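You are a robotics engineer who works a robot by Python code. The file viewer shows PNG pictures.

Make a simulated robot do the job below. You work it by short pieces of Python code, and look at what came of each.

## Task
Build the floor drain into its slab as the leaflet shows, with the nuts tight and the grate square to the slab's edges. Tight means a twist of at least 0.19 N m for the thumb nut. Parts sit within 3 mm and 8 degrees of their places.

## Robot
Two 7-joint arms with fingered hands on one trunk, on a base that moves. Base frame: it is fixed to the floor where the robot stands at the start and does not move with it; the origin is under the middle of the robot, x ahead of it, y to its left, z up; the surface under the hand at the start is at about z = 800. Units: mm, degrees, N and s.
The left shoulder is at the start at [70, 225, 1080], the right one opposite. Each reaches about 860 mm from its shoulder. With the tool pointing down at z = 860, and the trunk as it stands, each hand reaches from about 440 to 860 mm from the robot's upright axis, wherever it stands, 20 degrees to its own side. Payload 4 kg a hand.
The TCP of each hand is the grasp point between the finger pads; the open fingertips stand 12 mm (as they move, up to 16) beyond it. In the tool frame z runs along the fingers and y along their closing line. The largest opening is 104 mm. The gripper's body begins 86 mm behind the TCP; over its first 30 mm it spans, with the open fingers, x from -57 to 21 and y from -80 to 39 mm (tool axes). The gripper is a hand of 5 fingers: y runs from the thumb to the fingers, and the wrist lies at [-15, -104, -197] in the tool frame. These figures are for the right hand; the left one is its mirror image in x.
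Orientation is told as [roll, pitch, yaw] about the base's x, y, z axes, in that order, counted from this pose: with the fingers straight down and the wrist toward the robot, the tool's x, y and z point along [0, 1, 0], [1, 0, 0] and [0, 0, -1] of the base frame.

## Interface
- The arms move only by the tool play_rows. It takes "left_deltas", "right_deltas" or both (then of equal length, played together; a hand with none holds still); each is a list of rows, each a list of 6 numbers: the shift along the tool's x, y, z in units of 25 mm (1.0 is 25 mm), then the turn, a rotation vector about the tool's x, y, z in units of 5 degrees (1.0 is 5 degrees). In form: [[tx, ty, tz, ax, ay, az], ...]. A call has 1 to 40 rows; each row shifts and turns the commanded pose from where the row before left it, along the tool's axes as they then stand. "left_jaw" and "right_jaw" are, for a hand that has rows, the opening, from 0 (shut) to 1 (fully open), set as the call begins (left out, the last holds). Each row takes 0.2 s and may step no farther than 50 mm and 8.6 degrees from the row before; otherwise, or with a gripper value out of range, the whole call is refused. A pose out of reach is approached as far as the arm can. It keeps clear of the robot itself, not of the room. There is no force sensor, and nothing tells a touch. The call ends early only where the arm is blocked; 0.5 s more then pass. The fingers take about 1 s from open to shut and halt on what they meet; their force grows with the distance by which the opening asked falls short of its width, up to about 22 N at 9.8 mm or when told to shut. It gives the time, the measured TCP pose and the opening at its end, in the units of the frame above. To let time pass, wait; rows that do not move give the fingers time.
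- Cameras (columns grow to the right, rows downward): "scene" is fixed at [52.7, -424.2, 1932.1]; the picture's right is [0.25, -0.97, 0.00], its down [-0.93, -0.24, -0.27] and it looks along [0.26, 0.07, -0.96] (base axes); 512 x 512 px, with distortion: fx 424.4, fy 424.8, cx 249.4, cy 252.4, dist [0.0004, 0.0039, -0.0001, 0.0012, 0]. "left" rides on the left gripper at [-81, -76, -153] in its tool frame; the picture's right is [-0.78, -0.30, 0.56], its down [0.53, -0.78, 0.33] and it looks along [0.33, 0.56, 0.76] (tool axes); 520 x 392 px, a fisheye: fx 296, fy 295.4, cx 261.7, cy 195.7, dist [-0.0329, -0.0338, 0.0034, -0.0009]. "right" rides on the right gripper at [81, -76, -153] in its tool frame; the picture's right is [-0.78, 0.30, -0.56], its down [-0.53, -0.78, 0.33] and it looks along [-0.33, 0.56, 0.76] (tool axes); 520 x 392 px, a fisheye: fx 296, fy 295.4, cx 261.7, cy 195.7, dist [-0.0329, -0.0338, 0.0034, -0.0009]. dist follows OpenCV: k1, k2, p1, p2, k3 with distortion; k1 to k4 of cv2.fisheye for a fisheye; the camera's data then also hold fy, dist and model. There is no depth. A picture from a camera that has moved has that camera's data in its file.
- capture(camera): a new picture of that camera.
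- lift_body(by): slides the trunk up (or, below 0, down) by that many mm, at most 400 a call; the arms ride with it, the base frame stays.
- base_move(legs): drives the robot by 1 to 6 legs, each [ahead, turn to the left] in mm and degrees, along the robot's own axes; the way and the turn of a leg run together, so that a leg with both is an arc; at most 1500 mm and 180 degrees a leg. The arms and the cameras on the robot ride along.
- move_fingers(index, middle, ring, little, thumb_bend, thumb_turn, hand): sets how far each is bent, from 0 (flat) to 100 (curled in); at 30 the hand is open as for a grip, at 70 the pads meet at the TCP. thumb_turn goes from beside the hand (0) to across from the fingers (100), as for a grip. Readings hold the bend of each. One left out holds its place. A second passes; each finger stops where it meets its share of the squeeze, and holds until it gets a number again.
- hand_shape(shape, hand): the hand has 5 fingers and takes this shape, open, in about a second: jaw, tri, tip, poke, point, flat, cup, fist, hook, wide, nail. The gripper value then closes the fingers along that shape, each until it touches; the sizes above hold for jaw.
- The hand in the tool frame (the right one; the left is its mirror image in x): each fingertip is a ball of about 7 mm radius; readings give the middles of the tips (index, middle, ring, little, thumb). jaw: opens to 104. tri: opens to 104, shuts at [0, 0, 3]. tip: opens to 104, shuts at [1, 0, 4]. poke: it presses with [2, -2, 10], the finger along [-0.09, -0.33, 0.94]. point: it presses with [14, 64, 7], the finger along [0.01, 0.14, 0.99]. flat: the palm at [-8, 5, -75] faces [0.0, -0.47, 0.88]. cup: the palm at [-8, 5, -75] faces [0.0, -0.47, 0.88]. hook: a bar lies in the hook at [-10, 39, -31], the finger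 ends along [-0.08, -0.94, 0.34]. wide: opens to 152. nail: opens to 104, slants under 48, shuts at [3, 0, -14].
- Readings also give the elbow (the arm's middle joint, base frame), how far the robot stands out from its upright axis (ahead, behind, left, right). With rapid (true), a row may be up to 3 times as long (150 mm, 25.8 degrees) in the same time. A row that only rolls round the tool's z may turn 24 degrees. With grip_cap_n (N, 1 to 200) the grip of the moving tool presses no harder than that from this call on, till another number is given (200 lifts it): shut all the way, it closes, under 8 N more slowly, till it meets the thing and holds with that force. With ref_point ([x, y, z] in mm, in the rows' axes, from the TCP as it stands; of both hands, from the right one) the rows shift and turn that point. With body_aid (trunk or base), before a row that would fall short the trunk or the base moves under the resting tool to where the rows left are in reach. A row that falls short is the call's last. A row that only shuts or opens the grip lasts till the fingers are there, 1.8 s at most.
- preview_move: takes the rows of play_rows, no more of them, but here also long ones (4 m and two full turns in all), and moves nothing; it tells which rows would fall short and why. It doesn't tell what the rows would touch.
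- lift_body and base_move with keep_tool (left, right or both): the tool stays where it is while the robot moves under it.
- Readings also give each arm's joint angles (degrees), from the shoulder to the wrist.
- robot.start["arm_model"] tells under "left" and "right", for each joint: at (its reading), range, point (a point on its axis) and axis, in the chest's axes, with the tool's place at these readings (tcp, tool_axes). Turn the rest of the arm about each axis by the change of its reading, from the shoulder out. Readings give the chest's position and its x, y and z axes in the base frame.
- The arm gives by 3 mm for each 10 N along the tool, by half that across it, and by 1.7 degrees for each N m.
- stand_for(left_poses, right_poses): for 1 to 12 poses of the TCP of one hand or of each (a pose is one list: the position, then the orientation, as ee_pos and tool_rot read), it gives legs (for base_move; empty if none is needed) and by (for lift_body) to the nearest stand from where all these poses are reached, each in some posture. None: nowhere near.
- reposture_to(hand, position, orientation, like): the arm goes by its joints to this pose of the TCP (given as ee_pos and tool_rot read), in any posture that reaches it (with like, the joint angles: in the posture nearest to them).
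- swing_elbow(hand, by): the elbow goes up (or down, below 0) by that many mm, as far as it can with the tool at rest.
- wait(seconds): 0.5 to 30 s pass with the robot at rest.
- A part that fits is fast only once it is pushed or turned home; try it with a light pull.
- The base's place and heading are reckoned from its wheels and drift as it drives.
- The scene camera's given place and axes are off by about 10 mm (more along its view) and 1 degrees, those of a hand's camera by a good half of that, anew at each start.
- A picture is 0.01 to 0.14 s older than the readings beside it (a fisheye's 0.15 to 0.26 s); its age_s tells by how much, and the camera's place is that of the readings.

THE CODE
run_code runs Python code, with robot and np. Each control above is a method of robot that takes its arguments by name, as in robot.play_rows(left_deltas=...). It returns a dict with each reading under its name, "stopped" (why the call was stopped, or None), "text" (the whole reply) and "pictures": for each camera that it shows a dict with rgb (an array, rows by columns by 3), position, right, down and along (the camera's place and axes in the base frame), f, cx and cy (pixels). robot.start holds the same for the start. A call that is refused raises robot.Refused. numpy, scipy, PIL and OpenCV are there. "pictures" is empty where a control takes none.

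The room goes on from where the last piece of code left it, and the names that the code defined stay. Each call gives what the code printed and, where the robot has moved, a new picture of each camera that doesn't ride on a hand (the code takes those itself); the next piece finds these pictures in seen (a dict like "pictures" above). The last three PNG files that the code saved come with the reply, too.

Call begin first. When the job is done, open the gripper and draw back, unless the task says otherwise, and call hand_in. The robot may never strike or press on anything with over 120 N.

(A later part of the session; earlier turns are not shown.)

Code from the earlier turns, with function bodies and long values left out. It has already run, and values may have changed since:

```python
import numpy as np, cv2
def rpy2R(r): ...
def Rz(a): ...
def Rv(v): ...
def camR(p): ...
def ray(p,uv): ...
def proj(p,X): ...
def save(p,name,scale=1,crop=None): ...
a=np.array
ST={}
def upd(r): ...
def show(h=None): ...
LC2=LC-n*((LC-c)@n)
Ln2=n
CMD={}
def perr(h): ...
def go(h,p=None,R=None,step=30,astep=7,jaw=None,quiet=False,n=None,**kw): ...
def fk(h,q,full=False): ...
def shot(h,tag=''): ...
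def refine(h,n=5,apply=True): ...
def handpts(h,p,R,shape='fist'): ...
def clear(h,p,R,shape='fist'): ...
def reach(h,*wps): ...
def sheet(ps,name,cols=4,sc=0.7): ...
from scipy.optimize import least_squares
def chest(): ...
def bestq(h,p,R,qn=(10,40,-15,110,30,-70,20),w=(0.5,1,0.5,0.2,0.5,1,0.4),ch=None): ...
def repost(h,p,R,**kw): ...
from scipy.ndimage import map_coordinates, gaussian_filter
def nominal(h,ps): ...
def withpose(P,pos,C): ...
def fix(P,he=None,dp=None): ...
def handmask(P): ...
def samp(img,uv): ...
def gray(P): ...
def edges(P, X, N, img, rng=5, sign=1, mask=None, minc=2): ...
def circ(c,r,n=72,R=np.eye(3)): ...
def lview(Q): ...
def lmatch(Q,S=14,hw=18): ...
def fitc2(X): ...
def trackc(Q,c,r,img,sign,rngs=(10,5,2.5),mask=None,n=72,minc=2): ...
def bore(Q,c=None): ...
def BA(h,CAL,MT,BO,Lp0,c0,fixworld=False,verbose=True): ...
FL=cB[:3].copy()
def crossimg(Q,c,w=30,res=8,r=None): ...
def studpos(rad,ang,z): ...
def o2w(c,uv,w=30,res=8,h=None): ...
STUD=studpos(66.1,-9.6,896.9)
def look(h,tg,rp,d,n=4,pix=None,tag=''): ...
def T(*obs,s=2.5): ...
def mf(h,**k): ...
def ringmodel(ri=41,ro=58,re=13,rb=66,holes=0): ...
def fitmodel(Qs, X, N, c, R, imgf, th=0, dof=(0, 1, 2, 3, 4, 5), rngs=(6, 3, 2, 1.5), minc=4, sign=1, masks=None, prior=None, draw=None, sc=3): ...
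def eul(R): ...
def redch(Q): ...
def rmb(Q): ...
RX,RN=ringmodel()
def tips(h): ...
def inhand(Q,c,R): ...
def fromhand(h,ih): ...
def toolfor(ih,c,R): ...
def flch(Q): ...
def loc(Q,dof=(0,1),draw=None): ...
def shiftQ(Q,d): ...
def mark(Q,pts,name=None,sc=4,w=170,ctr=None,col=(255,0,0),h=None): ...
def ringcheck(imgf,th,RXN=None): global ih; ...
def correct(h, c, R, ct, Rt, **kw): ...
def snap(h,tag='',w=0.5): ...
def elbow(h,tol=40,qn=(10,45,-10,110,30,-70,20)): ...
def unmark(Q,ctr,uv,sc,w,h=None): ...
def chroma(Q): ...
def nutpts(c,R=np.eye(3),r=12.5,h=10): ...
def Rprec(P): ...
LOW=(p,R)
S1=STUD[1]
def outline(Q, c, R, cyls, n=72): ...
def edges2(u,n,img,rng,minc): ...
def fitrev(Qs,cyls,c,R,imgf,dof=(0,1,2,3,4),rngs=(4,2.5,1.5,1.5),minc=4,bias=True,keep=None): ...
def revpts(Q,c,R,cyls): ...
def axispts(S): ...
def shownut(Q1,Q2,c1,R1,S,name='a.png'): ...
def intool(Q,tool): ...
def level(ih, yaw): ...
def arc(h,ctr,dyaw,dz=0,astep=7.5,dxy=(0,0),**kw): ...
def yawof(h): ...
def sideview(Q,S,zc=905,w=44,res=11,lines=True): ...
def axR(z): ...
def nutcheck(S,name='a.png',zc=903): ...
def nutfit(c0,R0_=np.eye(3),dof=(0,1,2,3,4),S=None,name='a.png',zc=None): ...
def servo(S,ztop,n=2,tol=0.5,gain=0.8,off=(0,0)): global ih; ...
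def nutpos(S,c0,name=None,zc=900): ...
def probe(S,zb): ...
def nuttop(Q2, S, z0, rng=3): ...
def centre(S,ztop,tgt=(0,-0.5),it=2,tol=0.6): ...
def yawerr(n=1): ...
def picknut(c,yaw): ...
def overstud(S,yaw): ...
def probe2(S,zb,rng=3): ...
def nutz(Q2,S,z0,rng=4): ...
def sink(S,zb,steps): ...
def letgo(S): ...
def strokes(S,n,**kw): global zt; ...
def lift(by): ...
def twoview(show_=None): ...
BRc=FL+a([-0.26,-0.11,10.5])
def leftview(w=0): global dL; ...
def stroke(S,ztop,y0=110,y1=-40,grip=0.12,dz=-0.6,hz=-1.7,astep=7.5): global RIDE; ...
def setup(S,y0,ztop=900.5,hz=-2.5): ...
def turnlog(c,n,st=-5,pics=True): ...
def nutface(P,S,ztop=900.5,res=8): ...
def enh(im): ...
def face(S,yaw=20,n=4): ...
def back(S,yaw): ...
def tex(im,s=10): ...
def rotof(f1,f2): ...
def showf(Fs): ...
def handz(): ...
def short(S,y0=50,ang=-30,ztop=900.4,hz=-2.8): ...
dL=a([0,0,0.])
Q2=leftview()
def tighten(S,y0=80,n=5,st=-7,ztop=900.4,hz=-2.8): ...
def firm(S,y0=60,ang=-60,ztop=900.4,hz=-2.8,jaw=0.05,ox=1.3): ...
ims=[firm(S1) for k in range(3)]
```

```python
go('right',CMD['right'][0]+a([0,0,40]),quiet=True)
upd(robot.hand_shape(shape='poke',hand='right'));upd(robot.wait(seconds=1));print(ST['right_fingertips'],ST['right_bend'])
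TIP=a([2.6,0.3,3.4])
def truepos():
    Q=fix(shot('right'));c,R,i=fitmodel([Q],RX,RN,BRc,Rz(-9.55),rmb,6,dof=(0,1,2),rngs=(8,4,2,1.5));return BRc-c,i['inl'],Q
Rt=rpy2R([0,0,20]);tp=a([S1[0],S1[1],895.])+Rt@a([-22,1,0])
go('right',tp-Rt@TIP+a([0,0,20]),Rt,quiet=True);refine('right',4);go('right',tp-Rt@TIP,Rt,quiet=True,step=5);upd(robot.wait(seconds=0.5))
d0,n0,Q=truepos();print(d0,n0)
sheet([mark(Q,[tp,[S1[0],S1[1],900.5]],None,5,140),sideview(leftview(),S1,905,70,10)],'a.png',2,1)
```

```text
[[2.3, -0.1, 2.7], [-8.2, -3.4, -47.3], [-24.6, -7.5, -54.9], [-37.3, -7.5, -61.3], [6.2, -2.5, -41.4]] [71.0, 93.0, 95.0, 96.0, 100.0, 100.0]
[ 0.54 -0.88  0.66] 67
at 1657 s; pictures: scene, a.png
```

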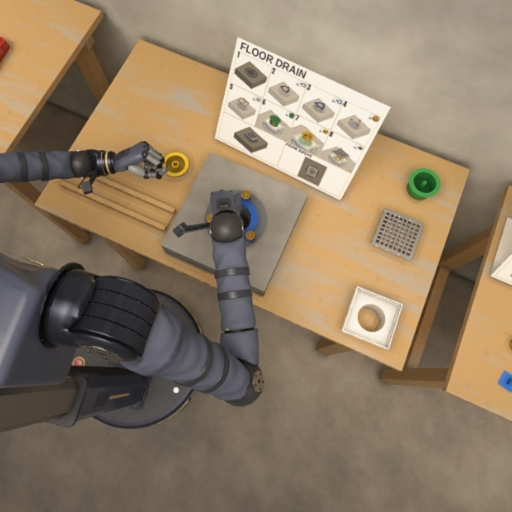

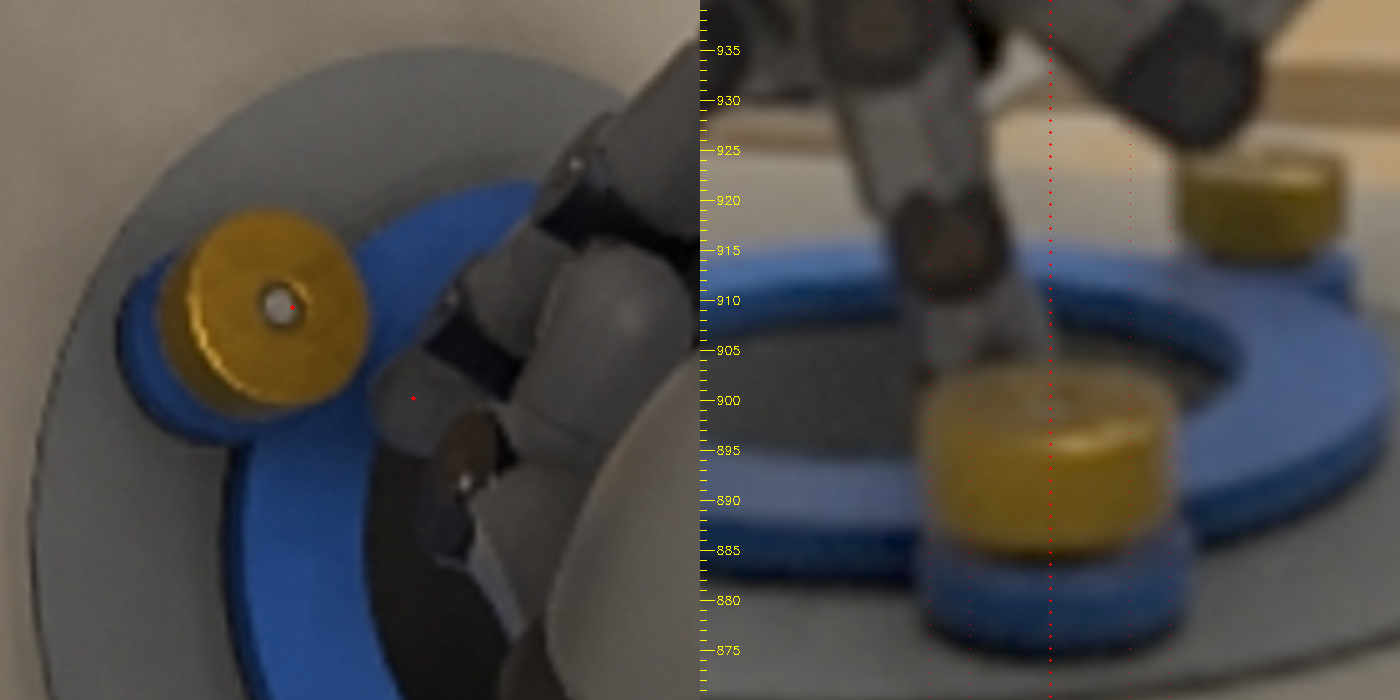

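```python
def tstep(h,d): go(h,CMD[h][0]+CMD[h][1]@a(d,float),quiet=True,step=1.5);upd(robot.wait(seconds=0.5))
def meas(S,d0):
    d,n,Q=truepos();Rt=CMD['right'][1];df=Rt.T@(d-d0);F=-df[:2]/0.15   # force on the nut, tool axes
    tip=a(ST['right_fingertips'][0]);r=(Rt.T@(CMD['right'][0]+d-a([S[0],S[1],0]))+tip)[:2];rc=r/np.linalg.norm(r)*11.5
    Tq=(rc[0]*F[1]-rc[1]*F[0])/1000   # about tool z (down) = clockwise
    print('defl',df,'F',F.round(0),'ball',r.round(1),'tip',tip,'T %.2f'%Tq,'yaw %.2f'%yawerr()[2],n);return Tq,F,Q
tstep('right',[0,2,0]);d0,_,_=truepos()
ims=[]
for k in range(4):
    tstep('right',[3 if k==0 else 2,0,0]);Tq,F,Q=meas(S1,d0)
    if F[0]>24: break
for k in range(5):
    tstep('right',[0,-2,0]);Tq,F,Q=meas(S1,d0);ims.append(mark(Q,[[S1[0],S1[1],900.5]],None,3,96))
    if Tq>0.3: break
sheet(ims,'a.png',len(ims),1)
```

```text
defl [ 0.36 -0.57  0.13] F [-2.  4.] ball [-20.3   1.8] tip [ 2.3 -0.1  2.7] T -0.04 yaw 0.30 68
defl [-0.15 -0.22  0.53] F [1. 1.] ball [-18.1   1.2] tip [ 3.  -1.1  1.8] T -0.02 yaw 0.29 71
defl [0.88 0.3  0.72] F [-6. -2.] ball [-16.9   7.5] tip [1.1 4.7 3.9] T 0.05 yaw 0.32 68
defl [-0.45  1.15  0.57] F [ 3. -8.] ball [-14.2   4.5] tip [3.2 0.9 2.9] T 0.07 yaw 0.26 68
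defl [-1.22  2.93  0.59] F [  8. -20.] ball [-16.    2.2] tip [ 2.1 -1.2  3.1] T 0.21 yaw 0.17 67
defl [-0.85  0.88 -0.53] F [ 6. -6.] ball [-14.1  -3.4] tip [ 3.7 -2.8  1.8] T 0.08 yaw 0.26 67
defl [-0.82  0.8   0.08] F [ 5. -5.] ball [-15.1  -3.5] tip [ 2.6 -0.8  3.3] T 0.07 yaw 0.21 56
defl [-0.5   0.04 -0.13] F [ 3. -0.] ball [-15.7  -3.7] tip [1.7 1.8 3.6] T 0.01 yaw 0.29 56
defl [ 0.    0.74 -0.86] F [-0. -5.] ball [-14.8  -5.1] tip [2.1 1.7 4.5] T 0.05 yaw 0.18 55
at 1670 s; pictures: scene, a.png
```

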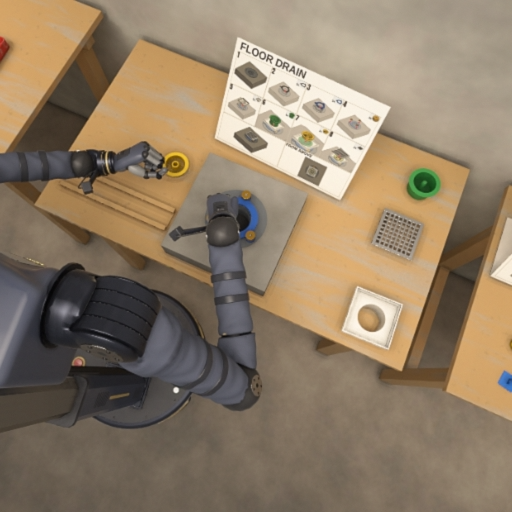

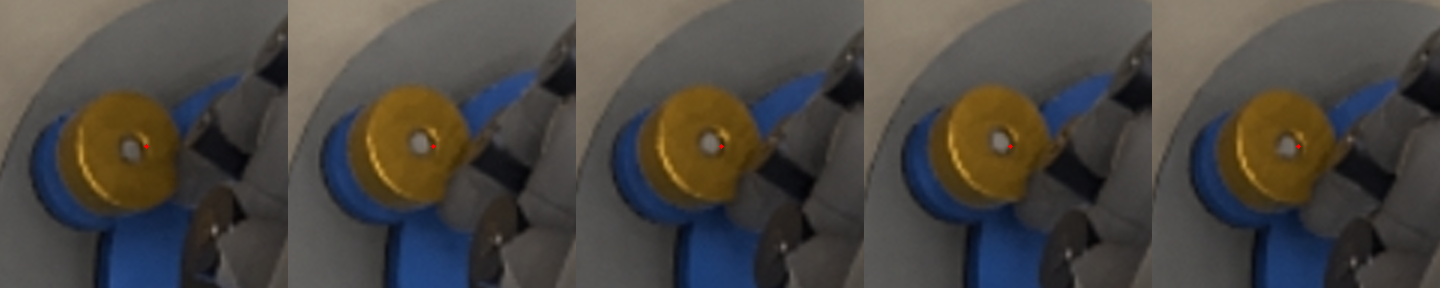

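```python
tstep('right',[-12,0,0]);go('right',CMD['right'][0]+a([0,0,40]),quiet=True)
upd(robot.hand_shape(shape='tri',hand='right'));go('right',jaw=0.36,n=6,quiet=True)
def pulltest(S,jaw,yaw=20,steps=(2,4,6,8,10,12)):
    back(S,yaw);c=setup(S,yaw,hz=-2.8);upd(robot.wait(seconds=0.5));d0,n0,Q=truepos()
    go('right',jaw=jaw,n=8,quiet=True);upd(robot.wait(seconds=2));p0=CMD['right'][0].copy();out=[];w=ST['right_grip_width']
    for k in steps:
        go('right',p0+a([0,0,k]),n=1,quiet=True);upd(robot.wait(seconds=0.5));d,n,Q=truepos();df=d0[2]-d[2];out.append((k,round(df/0.3),round(k-df,1)))
        if k-df>3.5: break
    go('right',jaw=0.36,n=3,quiet=True);print('jaw',jaw,'w',w,'(cmd, force N, hand rise)',out)
pulltest(S1,0.12);pulltest(S1,0.0,steps=(3,6,9,11,13,15));print(nuttop(leftview(0.5),S1,901))
```

```text
jaw 0.12 w 18.7 (cmd, force N, hand rise) [(2, 7, np.float64(0.0)), (4, 11, np.float64(0.6)), (6, 16, np.float64(1.1)), (8, -4, np.float64(9.1))]
jaw 0.0 w 14.3 (cmd, force N, hand rise) [(3, 8, np.float64(0.5)), (6, 17, np.float64(0.8)), (9, 25, np.float64(1.4)), (11, 31, np.float64(1.8)), (13, 1, np.float64(12.6))]
(np.float64(901.6749512165543), {'n': [62], 'inl': 46, 'mad': 0.21, 'b': array([0.62])})
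at 1715 s; pictures: scene
```

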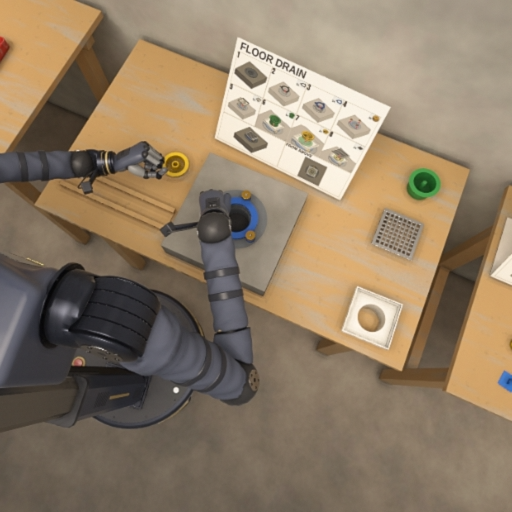

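```python
def height(S,n=3):
    go('right',CMD['right'][0]*[1,1,0]+a([0,0,912]),jaw=0.36,quiet=True);go('right',[S[0],S[1],945],[0,0,0],quiet=True);upd(robot.wait(seconds=0.5))
    zs=[]
    for k in range(n):
        Q=leftview();zs.append(nuttop(Q,S,901)[0])
    return np.round(zs,2),sideview(Q,S,892,40,12)
h0,im0=height(S1);print(h0);ims=[]
for k in range(3):
    back(S1,-20);c=setup(S1,-20,hz=-2.8);go('right',jaw=0.12,n=6,quiet=True);upd(robot.wait(seconds=1));p0=perr('right')[0];w=ST['right_grip_width']
    arc('right',c,90,0,astep=5);upd(robot.wait(seconds=0.5));ims.append(mark(snap('right',w=0),[c],None,5,96));print(w,CMD['right'][1].T@(perr('right')[0]-p0),a(ST['right_fingertips'])[[0,1,4]].ravel())
    go('right',jaw=0.36,n=3,quiet=True)
h1,im1=height(S1);print(h1);sheet(ims+[im0,im1],'a.png',3,1)
```

```text
[901.65 901.74 901.65]
18.3 [-1.41 -2.04 -1.5 ] [  9.   16.2   4.1  -9.   15.2   2.3  -2.  -15.6   2.2]
19.1 [ 1.75 -0.95  1.4 ] [  8.9  12.9   3.   -9.5  16.2   4.2  -1.8 -15.7   2.2]
20.9 [ 1.21 -0.38 -0.9 ] [  9.2  13.7   2.9  -8.6  16.2   4.1   0.3 -16.2   3.2]
[901.63 901.61 901.58]
at 1776 s; pictures: scene, a.png
```

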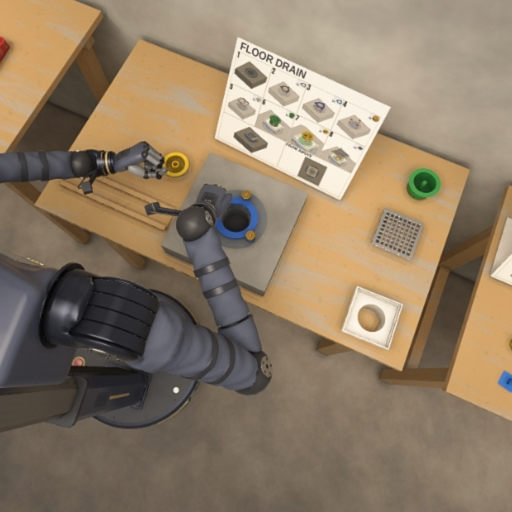

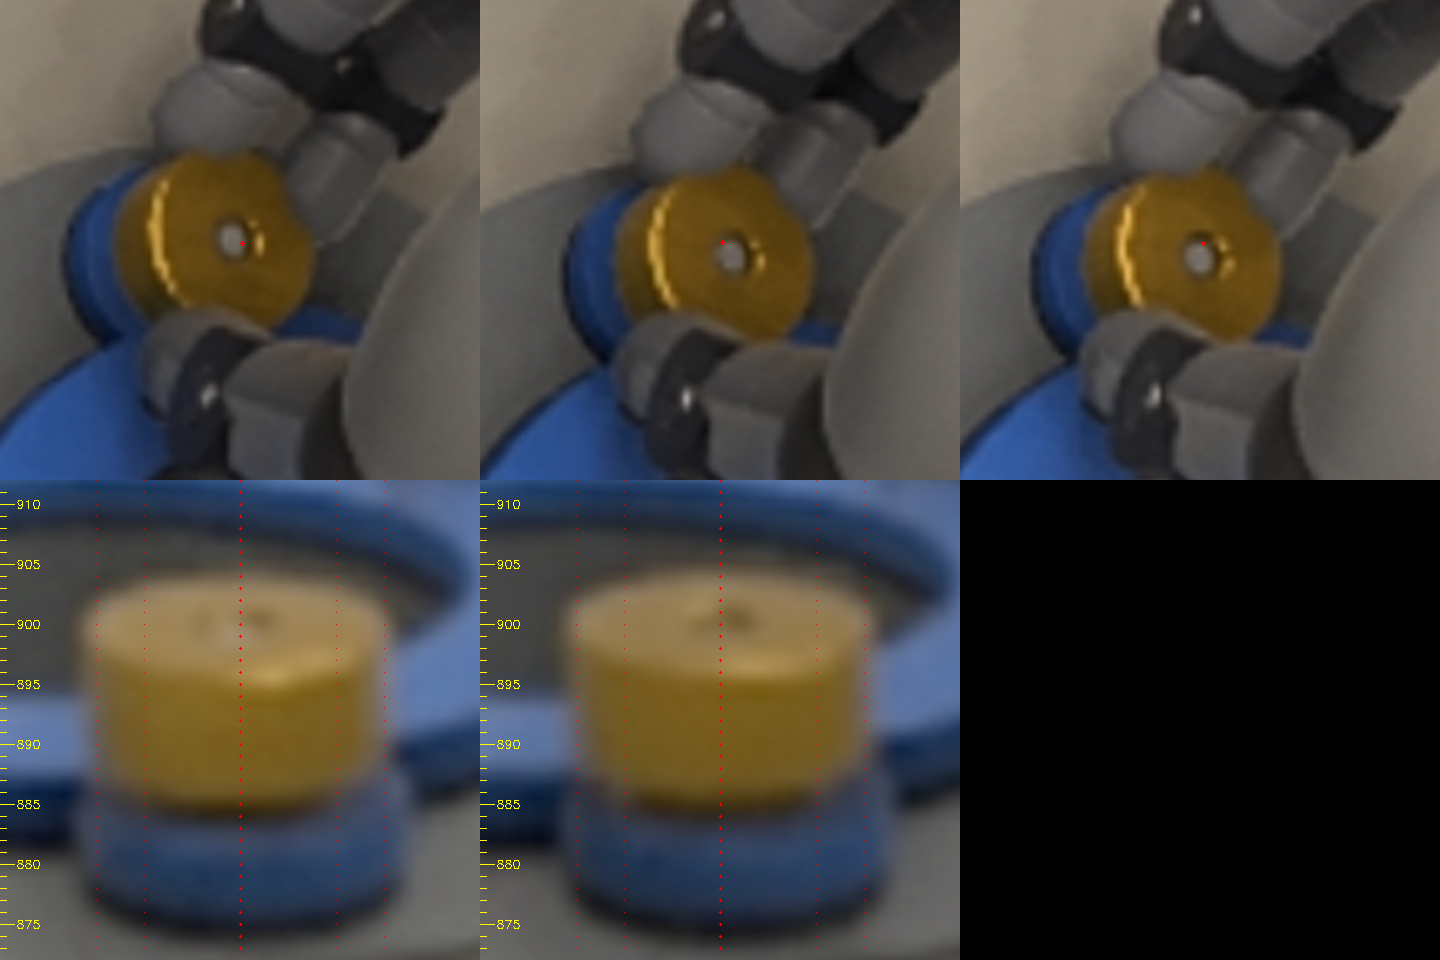

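```python
ims=[]
for k in range(4):
    back(S1,-20);c=setup(S1,-20,hz=-2.8);upd(robot.wait(seconds=0.5));go('right',jaw=0.12,n=6,quiet=True);upd(robot.wait(seconds=1));p0=perr('right')[0];w=ST['right_grip_width']
    arc('right',c,120,0,astep=5);upd(robot.wait(seconds=0.5));eb=yawerr();pb=perr('right')[0];ims.append(mark(snap('right',w=0),[c],None,4,90));ft=a(ST['right_fingertips'])[[0,1,4]].ravel()
    go('right',jaw=0.36,n=3,quiet=True);upd(robot.wait(seconds=0.5));e1=yawerr();p1=perr('right')[0]
    h1,im1=height(S1,2);print(w,'drop %.2f'%(eb-e1)[2],CMD['right'][1].T@(pb-p1),ft,h1)
sheet(ims,'a.png',4,1);sheet([im0,im1],'b.png',2,1);show('right')
```

```text
17.6 drop -0.13 [-2.5 -3.1  0.5] [  9.1  13.    2.8  -8.4  15.    3.2   0.2 -17.3   3.2] [901.92 902.04]
18.1 drop 0.08 [ 1. -2.  1.] [  8.5  15.    4.4  -8.7  15.2   4.    0.7 -15.6   3.4] [901.25 901.34]
20.5 drop -0.08 [-3.2 -1.2 -0.3] [  9.   14.2   3.7  -8.7  14.9   3.2  -1.6 -16.3   1.8] [901.49 901.45]
20.6 drop -0.03 [-0.6 -1.8 -1.8] [  9.6  15.3   3.3  -8.2  17.5   3.3  -0.3 -15.1   0.8] [901.81 901.75]
right [400.3, -240.2, 945.4] [0.0, -0.1, 0.0] w 39.1 J [18.8, 64.4, -53.9, 132.7, 15.7, -68.6, 68.9] elb [132.0, -516.0, 1184.2] t 1874.9
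at 1875 s; pictures: scene, a.png, b.png
```

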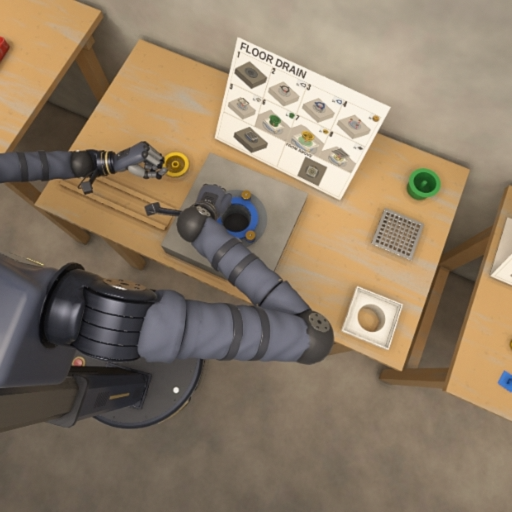

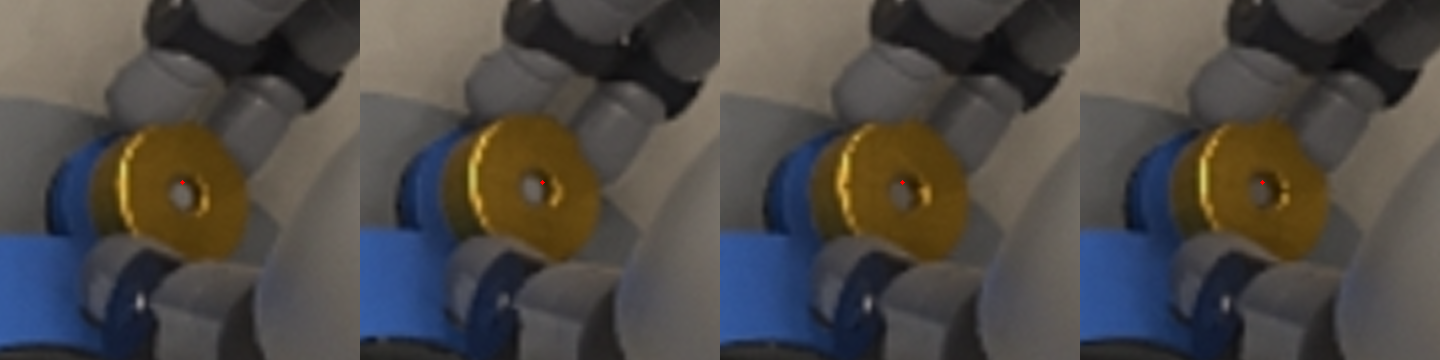

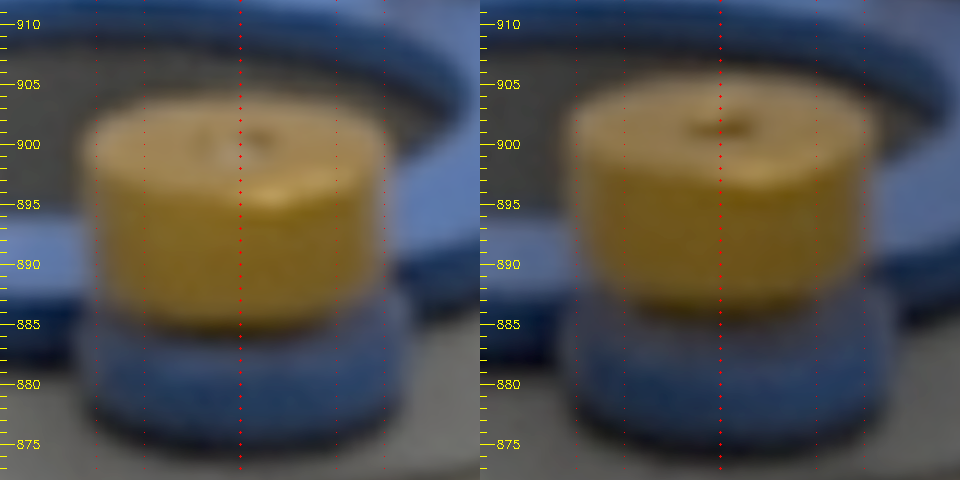

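```python
import inspect
show()
go('right',[400,-260,990],[0,0,20],quiet=True)
q,e=repost('right',[400,-260,990],[0,0,20],qn=(10,45,-10,110,30,-70,20));print(q,e)
show('right')
refine('right',4)
Q=leftview()
im=sideview(Q,S1,895,45,12)
save(im,'a.png');save(Q,'b.png',2)
print(nuttop(Q,S1,902))
```

```text
left [484.9, -99.0, 916.1] [-40.3, -44.8, -39.9] w 96.1 J [41.5, 22.7, -85.9, 70.3, 19.5, 30.6, 54.2] elb [277.7, 335.5, 1098.0] t 1874.9
right [400.3, -240.2, 945.4] [0.0, -0.1, 0.0] w 39.1 J [18.8, 64.4, -53.9, 132.7, 15.7, -68.6, 68.9] elb [132.0, -516.0, 1184.2] t 1874.9
[ -9.06  49.54  -5.15 133.69  39.62 -70.7   16.55] 0.0008578984125094944
right [400.7, -260.1, 989.4] [-0.2, 0.1, 19.9] w 39.1 J [-9.1, 50.5, -5.4, 133.9, 39.7, -70.3, 17.2] elb [59.2, -477.4, 1114.1] t 1877.9
(np.float64(903.0073726289047), {'n': [63], 'inl': 45, 'mad': 0.14, 'b': array([0.62])})
at 1881 s; pictures: scene, a.png, b.png
```

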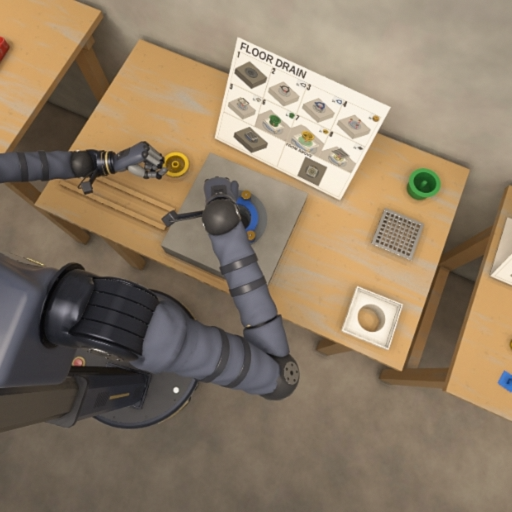

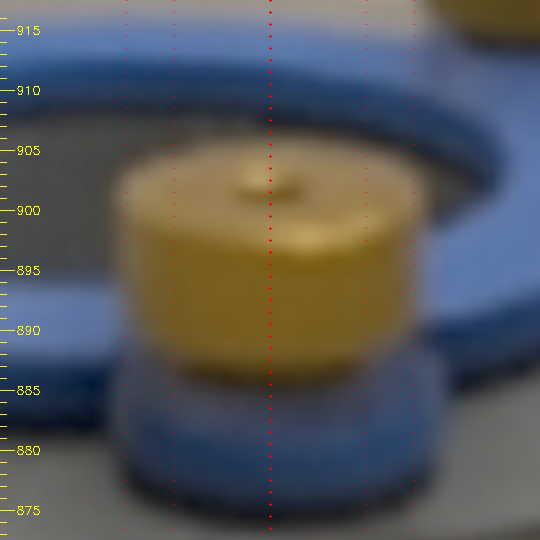

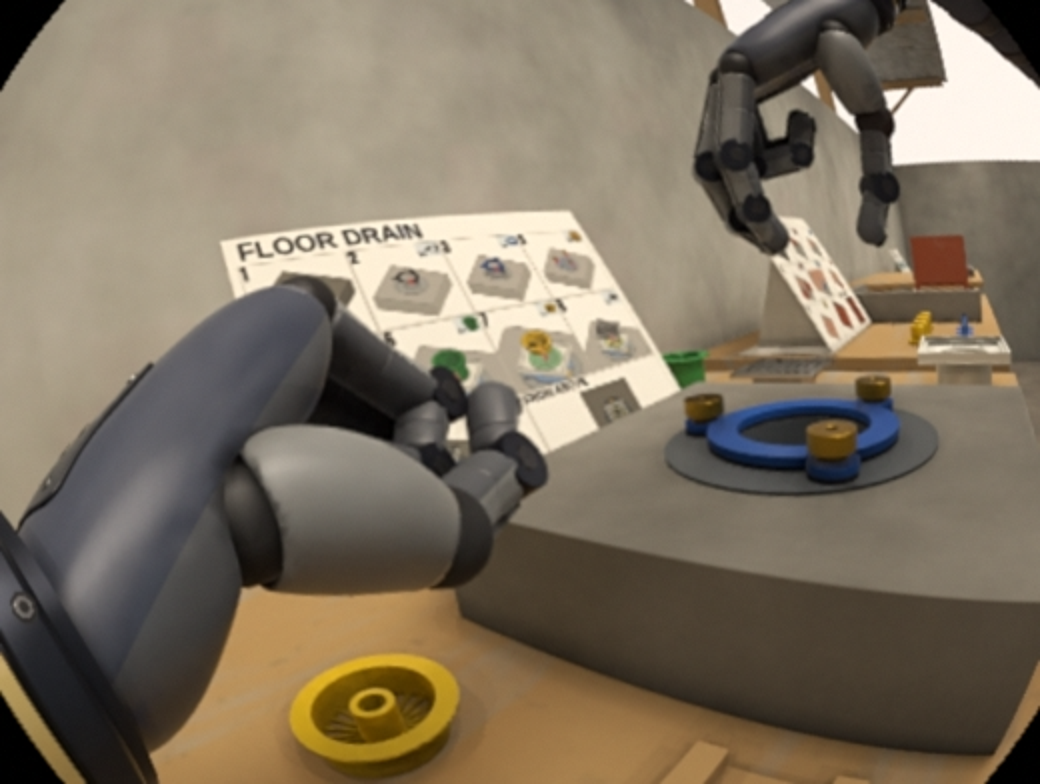

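```python
go('right',[S1[0],S1[1],940],[0,0,20],jaw=0.36,quiet=True)
back(S1,20)
zt=902.2
ALL=[]
for k in range(4):
    z,ims=stroke(S1,902.0-0.4*k,hz=-1.5);ALL.append(ims)
sheet([im[j] for j in range(3) for im in ALL],'a.png',len(ALL),1)
```

```text
drift [-0.56 -0.53 -0.57] c [-0.31 -1.71] w 18.3 twist [ 0.11 -0.05 -0.39] perr [ 0.34 -0.73  1.9 ] [-0.46  0.98  1.2 ] top 902.00 60 q [-9.8, 11.7, -15.3, 124.3, -22.5, -91.0, 54.2]
drift [-0.74 -0.21  0.53] c [-0.16 -0.76] w 18.9 twist [ 0.04 -0.13 -0.16] perr [ 0.42 -0.65  0.6 ] [-1.28  1.92  0.2 ] top 901.78 60 q [-9.5, 13.6, -17.0, 124.2, -21.7, -91.6, 56.4]
drift [-0.09  0.23  0.77] c [-0.14 -0.42] w 20.7 twist [-0.03 -0.02  0.01] perr [-0.73 -1.4  -0.3 ] [-1.09  1.09  0.3 ] top 901.34 52 q [-8.9, 15.4, -18.6, 124.2, -21.2, -92.4, 58.9]
drift [0.12 2.13 0.17] c [-0.34 -0.01] w 17.0 twist [-0.08 -0.28 -0.39] perr [-0.36 -1.34  1.6 ] [-0.3  -0.94  2.3 ] top 901.21 53 q [-8.2, 18.7, -20.5, 124.6, -19.4, -93.7, 61.8]
at 1957 s; pictures: scene, a.png
```

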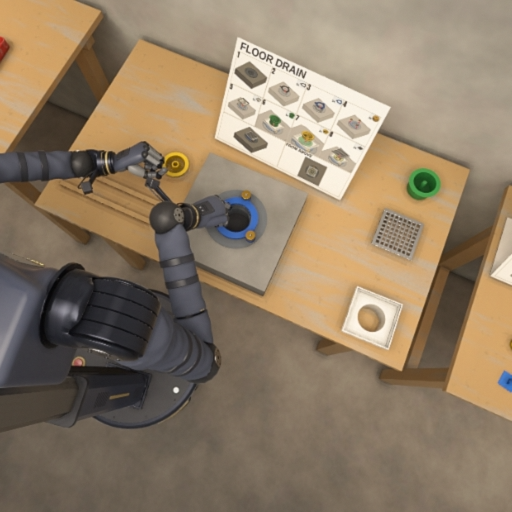

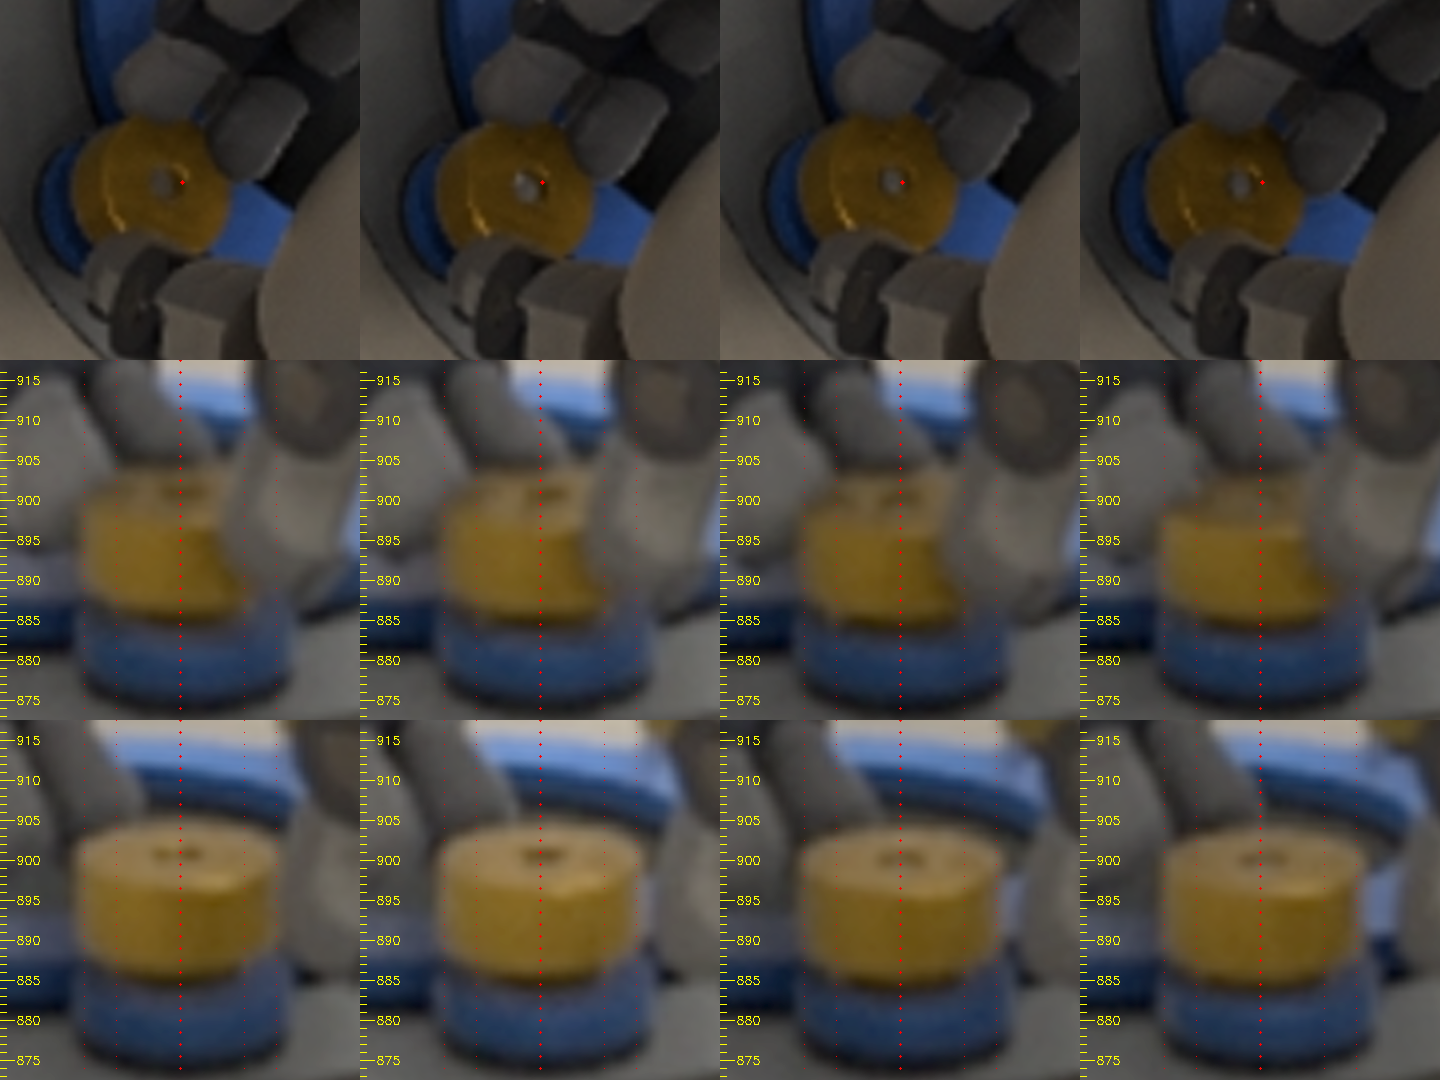

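```python
ALL=[]
for k in range(3):
    z,ims=stroke(S1,900.4,hz=-1.5);ALL.append(ims)
    if RIDE>3.5: break
sheet([im[j] for j in range(3) for im in ALL],'a.png',len(ALL),1)
```

```text
drift [-0.28 -1.37  1.35] c [ 1.32 -0.67] w 16.5 twist [-0.48 -0.2  -0.37] perr [-1.56 -0.09 -0.8 ] [-1.98 -2.97 -0.1 ] top 901.44 49 q [-6.5, 21.3, -22.9, 123.7, -17.6, -94.0, 64.4]
drift [-1.28  0.02  0.33] c [ 0.61 -0.68] w 17.3 twist [ 0.02 -0.03  0.19] perr [0.14 1.15 0.4 ] [0.74 1.12 1.9 ] top 901.05 52 q [-5.9, 22.6, -24.0, 124.0, -16.6, -94.5, 66.4]
drift [-0.09  0.45  1.35] c [-0.41 -0.24] w 17.0 twist [ 0.07 -0.42 -0.25] perr [ 0.37  0.5  -1.3 ] [-0.41 -0.62  0.3 ] top 901.16 55 q [-4.3, 26.2, -26.5, 124.2, -13.6, -95.7, 69.9]
at 2014 s; pictures: scene, a.png
```

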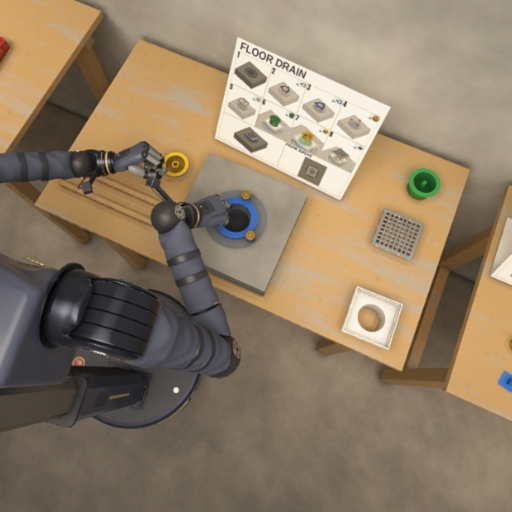

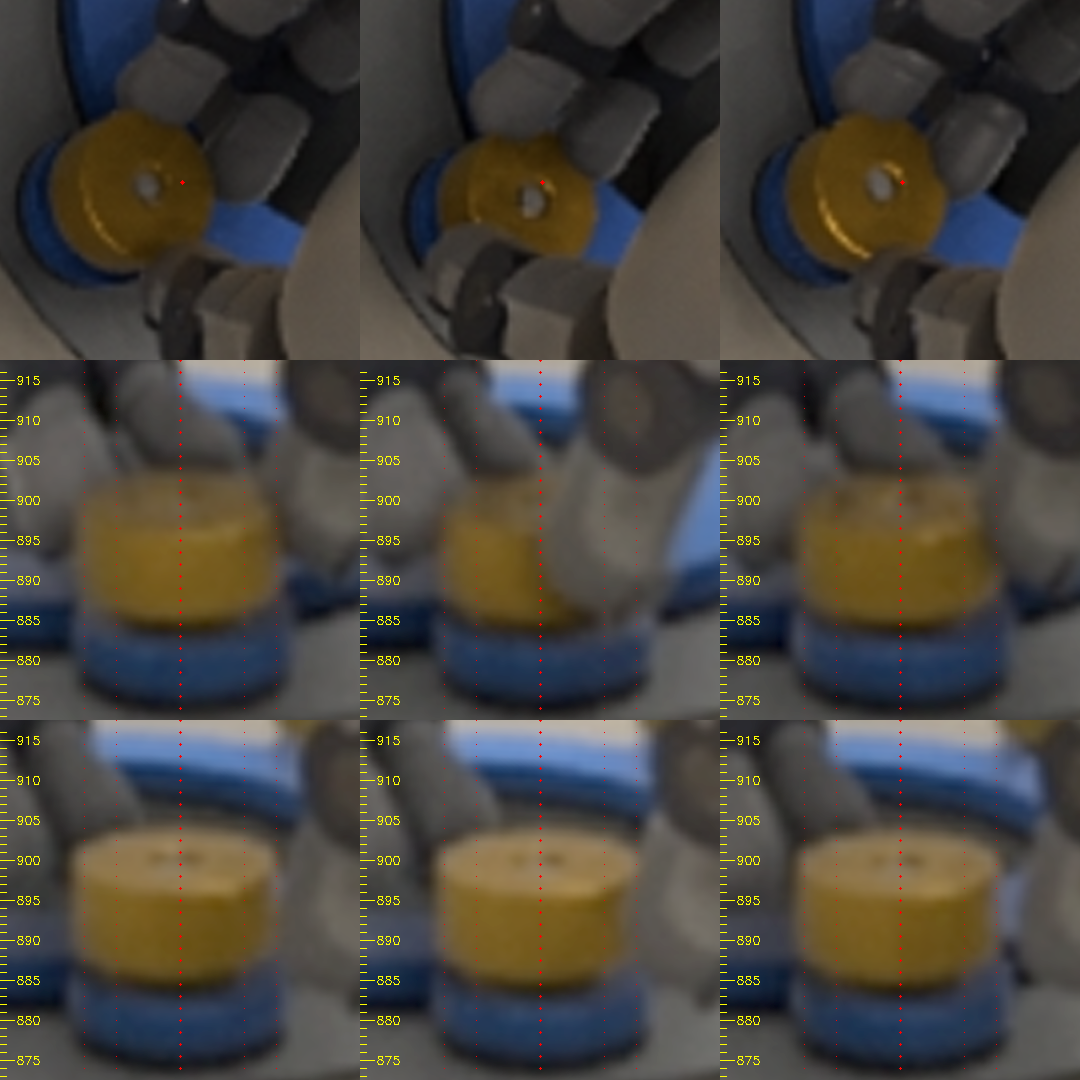

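```python
print(LC2,Ln2)
SLAB=a([(597,-185),(299,-136),(250,-432),(548,-481)],np.float32)
def inpoly(P,poly): return a([cv2.pointPolygonTest(poly,(float(p[0]),float(p[1])),True) for p in P])
def scenepts(Q,uv):
    d=ray(Q,uv);o=Q['position'];n=len(d);t=np.full(n,1500.)
    def hit(z): 
        tt=(z-o[2])/np.minimum(d[:,2],-1e-6);return tt,o+d*tt[:,None]
    tt,X=hit(0);t=np.minimum(t,tt)
    tt,X=hit(800);Xr=(X-FL)@Rz(-9.6);k=(Xr[:,0]<380)&(Xr[:,0]>-175)&(np.abs(Xr[:,1])<580);t[k]=np.minimum(t[k],tt[k])
    L0=np.mean(LC2,0) if np.ndim(LC2)==2 else LC2
    tt=((L0-o)@Ln2)/(d@Ln2);X=o+d*tt[:,None];Xr=(X-FL)@Rz(-13.7);k=(tt>0)&(X[:,2]>800)&(X[:,2]<1085)&(X[:,1]<-150)&(X[:,1]>-600);t[k]=np.minimum(t[k],tt[k])
    tt,X=hit(876);k=inpoly(X,SLAB)>-4;t[k]=np.minimum(t[k],tt[k])
    tt,X=hit(885);k=np.linalg.norm(X[:,:2]-FL[:2],axis=1)<62;t[k]=np.minimum(t[k],tt[k])
    return o+d*t[:,None]
def relpose(Qa,Qb,draw=None):
    ga,gb=[gaussian_filter(gray(q),0.7) for q in (Qa,Qb)]
    def nrm(g):
        g=np.log(g+12);g=g-gaussian_filter(g,6);return np.clip(128+g*200,0,255).astype(np.uint8)
    A,B=nrm(ga),nrm(gb)
    m=cv2.dilate(handmask(Qa),np.ones((31,31),np.uint8))
    p=cv2.goodFeaturesToTrack(A,500,0.02,6,mask=(1-m).astype(np.uint8),blockSize=7)
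    kw=dict(winSize=(15,15),maxLevel=2,criteria=(3,50,0.001))
    q,s,_=cv2.calcOpticalFlowPyrLK(A,B,p,None,**kw);pb,s2,_=cv2.calcOpticalFlowPyrLK(B,A,q,None,**kw)
    k=(s[:,0]>0)&(s2[:,0]>0)&(np.linalg.norm(pb-p,axis=2)[:,0]<0.15);p=p[k,0].astype(float);q=q[k,0].astype(float)
    X=scenepts(Qa,p);tp=Qa['tool'][0];C=camR(Qa)
    def f(v):
        R=Rv(v[3:]);return (proj(withpose(Qa,tp+v[:3]+R@(Qa['position']-tp),R@C),X)-q).ravel()
    s=least_squares(f,np.zeros(6),loss='soft_l1',f_scale=0.3);s=least_squares(f,s.x,loss='cauchy',f_scale=0.12)
    r=np.linalg.norm(s.fun.reshape(-1,2),axis=1)
    if draw:
        im=cv2.resize(Qa['rgb'],None,fx=2,fy=2)
        for pp,rr in zip(p,r): cv2.circle(im,tuple((pp*2).astype(int)),2,(0,255,0) if rr<0.25 else (255,0,0),-1)
        save(im,draw)
    return s.x,(len(p),int((r<0.25).sum()),round(float(np.median(r)),3))
go('right',[S1[0],S1[1],930],jaw=0.36,quiet=True);arc('right',S1,45-yawof('right'))
Qs=[snap('right')]
for k in range(4):
    go('right',jaw=0.2 if k%2==0 else 0.36,n=3,quiet=True);Qs.append(snap('right'))
    print('rows',relpose(Qs[-2],Qs[-1],'a.png'))
for k in range(2):
    upd(robot.wait(seconds=1));Qs.append(snap('right'));print('wait',relpose(Qs[-2],Qs[-1]))
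print(ST['right_fingers'] if 'right_fingers' in ST else [k for k in ST if 'right' in k])
```

```text
[ 703.46 -381.96  936.21] [-0.85  0.22  0.48]
rows (array([-0.07,  0.01,  0.18,  0.01,  0.01, -0.05]), (81, 76, 0.054))
rows (array([-0.04,  0.02, -0.  , -0.01,  0.  , -0.01]), (73, 71, 0.025))
rows (array([ 0.02, -0.03, -0.  ,  0.01, -0.  ,  0.  ]), (73, 70, 0.025))
rows (array([-0.04,  0.03,  0.01, -0.01,  0.01, -0.  ]), (73, 70, 0.028))
wait (array([-0.  ,  0.  , -0.01,  0.  , -0.01, -0.  ]), (81, 79, 0.031))
wait (array([-0.01, -0.  ,  0.02, -0.  ,  0.  ,  0.  ]), (81, 81, 0.027))
['right_ee_pos', 'right_tool_rot', 'right_grip_width', 'right_shape', 'right_bend', 'right_fingertips', 'right_joint angles', 'right_elbow', "right joints allow a turn about the tool's z of", 'right hand out of reach, approached as far as the arm can']
at 2029 s; pictures: scene, a.png
```

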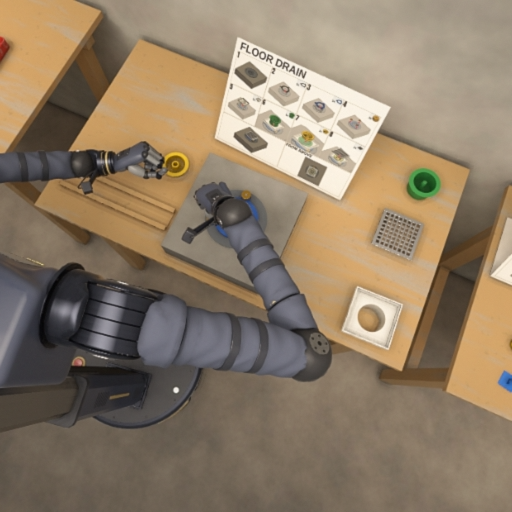

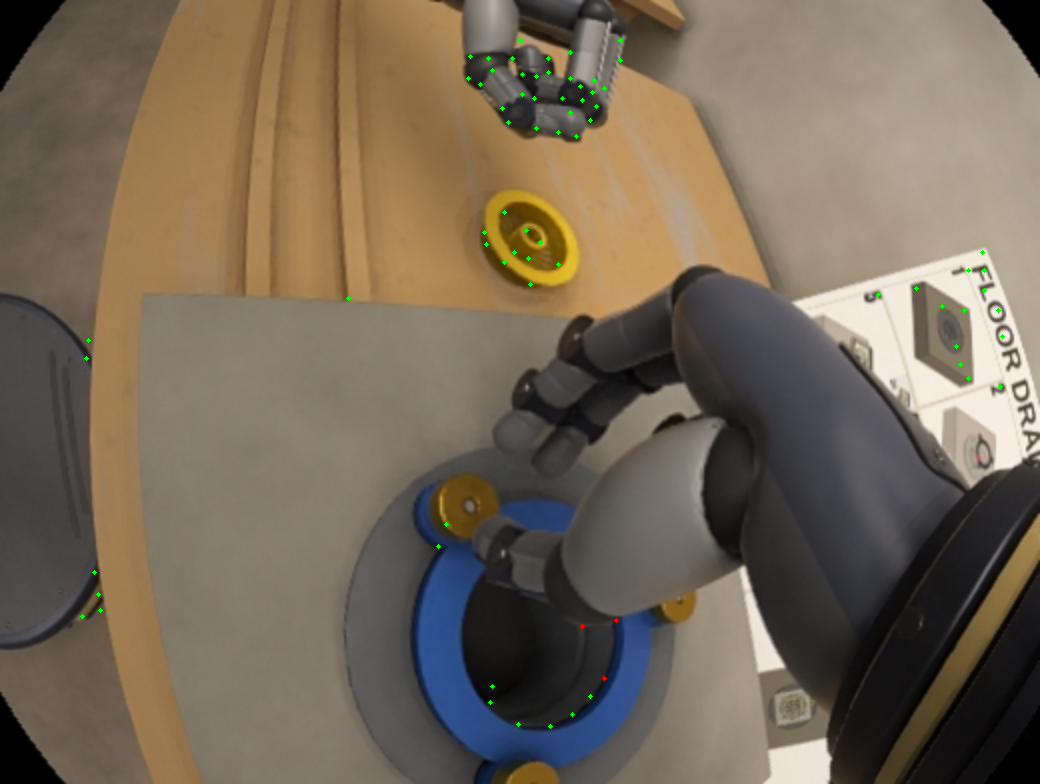

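```python
def othermask(Q,h='left'):
    p,R=CMD[h];m=np.zeros((392,520),np.uint8);sx=-1 if h=='left' else 1
    segs=[([-15*sx,-5,-25],[-15*sx,-20,-100],62),([-15*sx,-20,-100],[-15*sx,-104,-197],62),([-15*sx,-104,-197],[81*sx,-76,-153],35)]
    P=[]
    for p0,p1,r in segs:
        for t in np.linspace(0,1,6): P.append((p+R@(a(p0)*(1-t)+a(p1)*t),r))
    w=p+R@a([-15*sx,-104,-197]);el=a(ST[h+'_elbow'])
    for t in np.linspace(0,1,14): P.append((w+t*(el-w),60))
    for X,r in P:
        u=proj(Q,X);d=np.linalg.norm(X-Q['position'])
        if np.abs(u).max()<1500: cv2.circle(m,(int(u[0]),int(u[1])),int(300*np.arcsin(min(r/d,1))),1,-1)
    return m
def relpose(Qa,Qb,draw=None):
    def nrm(q,s):
        g=np.log(gaussian_filter(gray(q),s)+12);return g-gaussian_filter(g,8)
    m=cv2.dilate(handmask(Qa),np.ones((31,31),np.uint8))|othermask(Qa)
    u=proj(Qa,Qa['tool'][0]);cv2.circle(m,(int(u[0]),int(u[1])),62,1,-1)
    tp=Qa['tool'][0];C=camR(Qa);x=np.zeros(6)
    for sg in (3,1.6,0.9):
        A,B=nrm(Qa,sg),nrm(Qb,sg);gy,gx=np.gradient(A);G=np.hypot(gx,gy)*(1-m)
        thr=np.sort(G.ravel())[-6000];yy,xx=np.nonzero(G>thr);p=np.c_[xx,yy].astype(float)[::2];g=samp(G,p);va=samp(A,p);X=scenepts(Qa,p)
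        w=1/np.sqrt(g**2+np.median(g)**2)
        def f(v):
            R=Rv(v[3:]);uv=proj(withpose(Qa,tp+v[:3]+R@(Qa['position']-tp),R@C),X)
            return (map_coordinates(Bs,[uv[:,1],uv[:,0]],order=3,prefilter=False,mode='nearest')-va)*w
        Bs=spline_filter(B)
        s=least_squares(f,x+1e-3,loss='cauchy',f_scale=sg/6,x_scale=[1,1,1,.3,.3,.3],max_nfev=30);x=s.x
    if draw:
        im=cv2.resize(Qa['rgb'],None,fx=2,fy=2)
        for pp,rr in zip(p,np.abs(s.fun)): cv2.circle(im,tuple((pp*2).astype(int)),1,(0,255,0) if rr<0.25 else (255,0,0),-1)
        save(im,draw)
    return x,round(float(np.median(np.abs(s.fun))),3)
from scipy.ndimage import spline_filter
for k in range(1,5): print(relpose(Qs[k-1],Qs[k],'b.png'))
def lowelbow(S,yaw=20):
    go('right',CMD['right'][0]*[1,1,0]+a([0,0,935]),jaw=0.36,quiet=True);go('right',[S[0],S[1]-15,990],[0,0,yaw],quiet=True)
    repost('right',[S[0],S[1]-15,990],[0,0,yaw],qn=(10,45,-10,110,30,-70,20));refine('right',3)
    go('right',[S[0],S[1],935],quiet=True);back(S,yaw)
def gauged(S,y0=70,ang=-30,ztop=900.4,hz=-2.8,jaw=0.0):
    c=setup(S,y0,ztop,hz);upd(robot.wait(seconds=0.5))
    go('right',jaw=jaw,n=8,quiet=True);upd(robot.wait(seconds=2));w=ST['right_grip_width']
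    arc('right',c,ang,0,astep=3);Qa=snap('right',w=0.5);f1=a(ST['right_fingertips'])[[0,1,4],0];upd(robot.wait(seconds=1));Qa2=snap('right',w=0)
    go('right',jaw=0.36,n=3,quiet=True);upd(robot.wait(seconds=0.5));Qb=snap('right')
    for q in (Qa,Qa2):
        v,r=relpose(Qb,q);Rt=CMD['right'][1]
        print('give: shift(tool)',Rt.T@v[:3],'rot',v[3:],'-> twist %.2f N m'%(v[5]/1.7),'res',r)
    print('  w',w,'tips x',f1)
    return mark(Qa,[c],None,4,90)
lowelbow(S1)
im=gauged(S1);save(im,'a.png')
```

```text
(array([-0.1 ,  0.03,  0.15,  0.01,  0.01, -0.05]), 0.039)
(array([ 0.01, -0.02, -0.01, -0.  ,  0.  , -0.  ]), 0.023)
(array([-0.  , -0.  ,  0.01,  0.  , -0.  , -0.  ]), 0.021)
(array([-0.01,  0.  , -0.01, -0.  ,  0.  ,  0.  ]), 0.023)
give: shift(tool) [-0.06 -0.07  0.1 ] rot [ 0.02 -0.01  0.32] -> twist 0.19 N m res 0.056
give: shift(tool) [-0.08 -0.13  0.09] rot [ 0.   -0.01  0.32] -> twist 0.19 N m res 0.056
  w 16.5 tips x [10.  -9.5  2.3]
at 2057 s; pictures: scene, b.png, a.png
```

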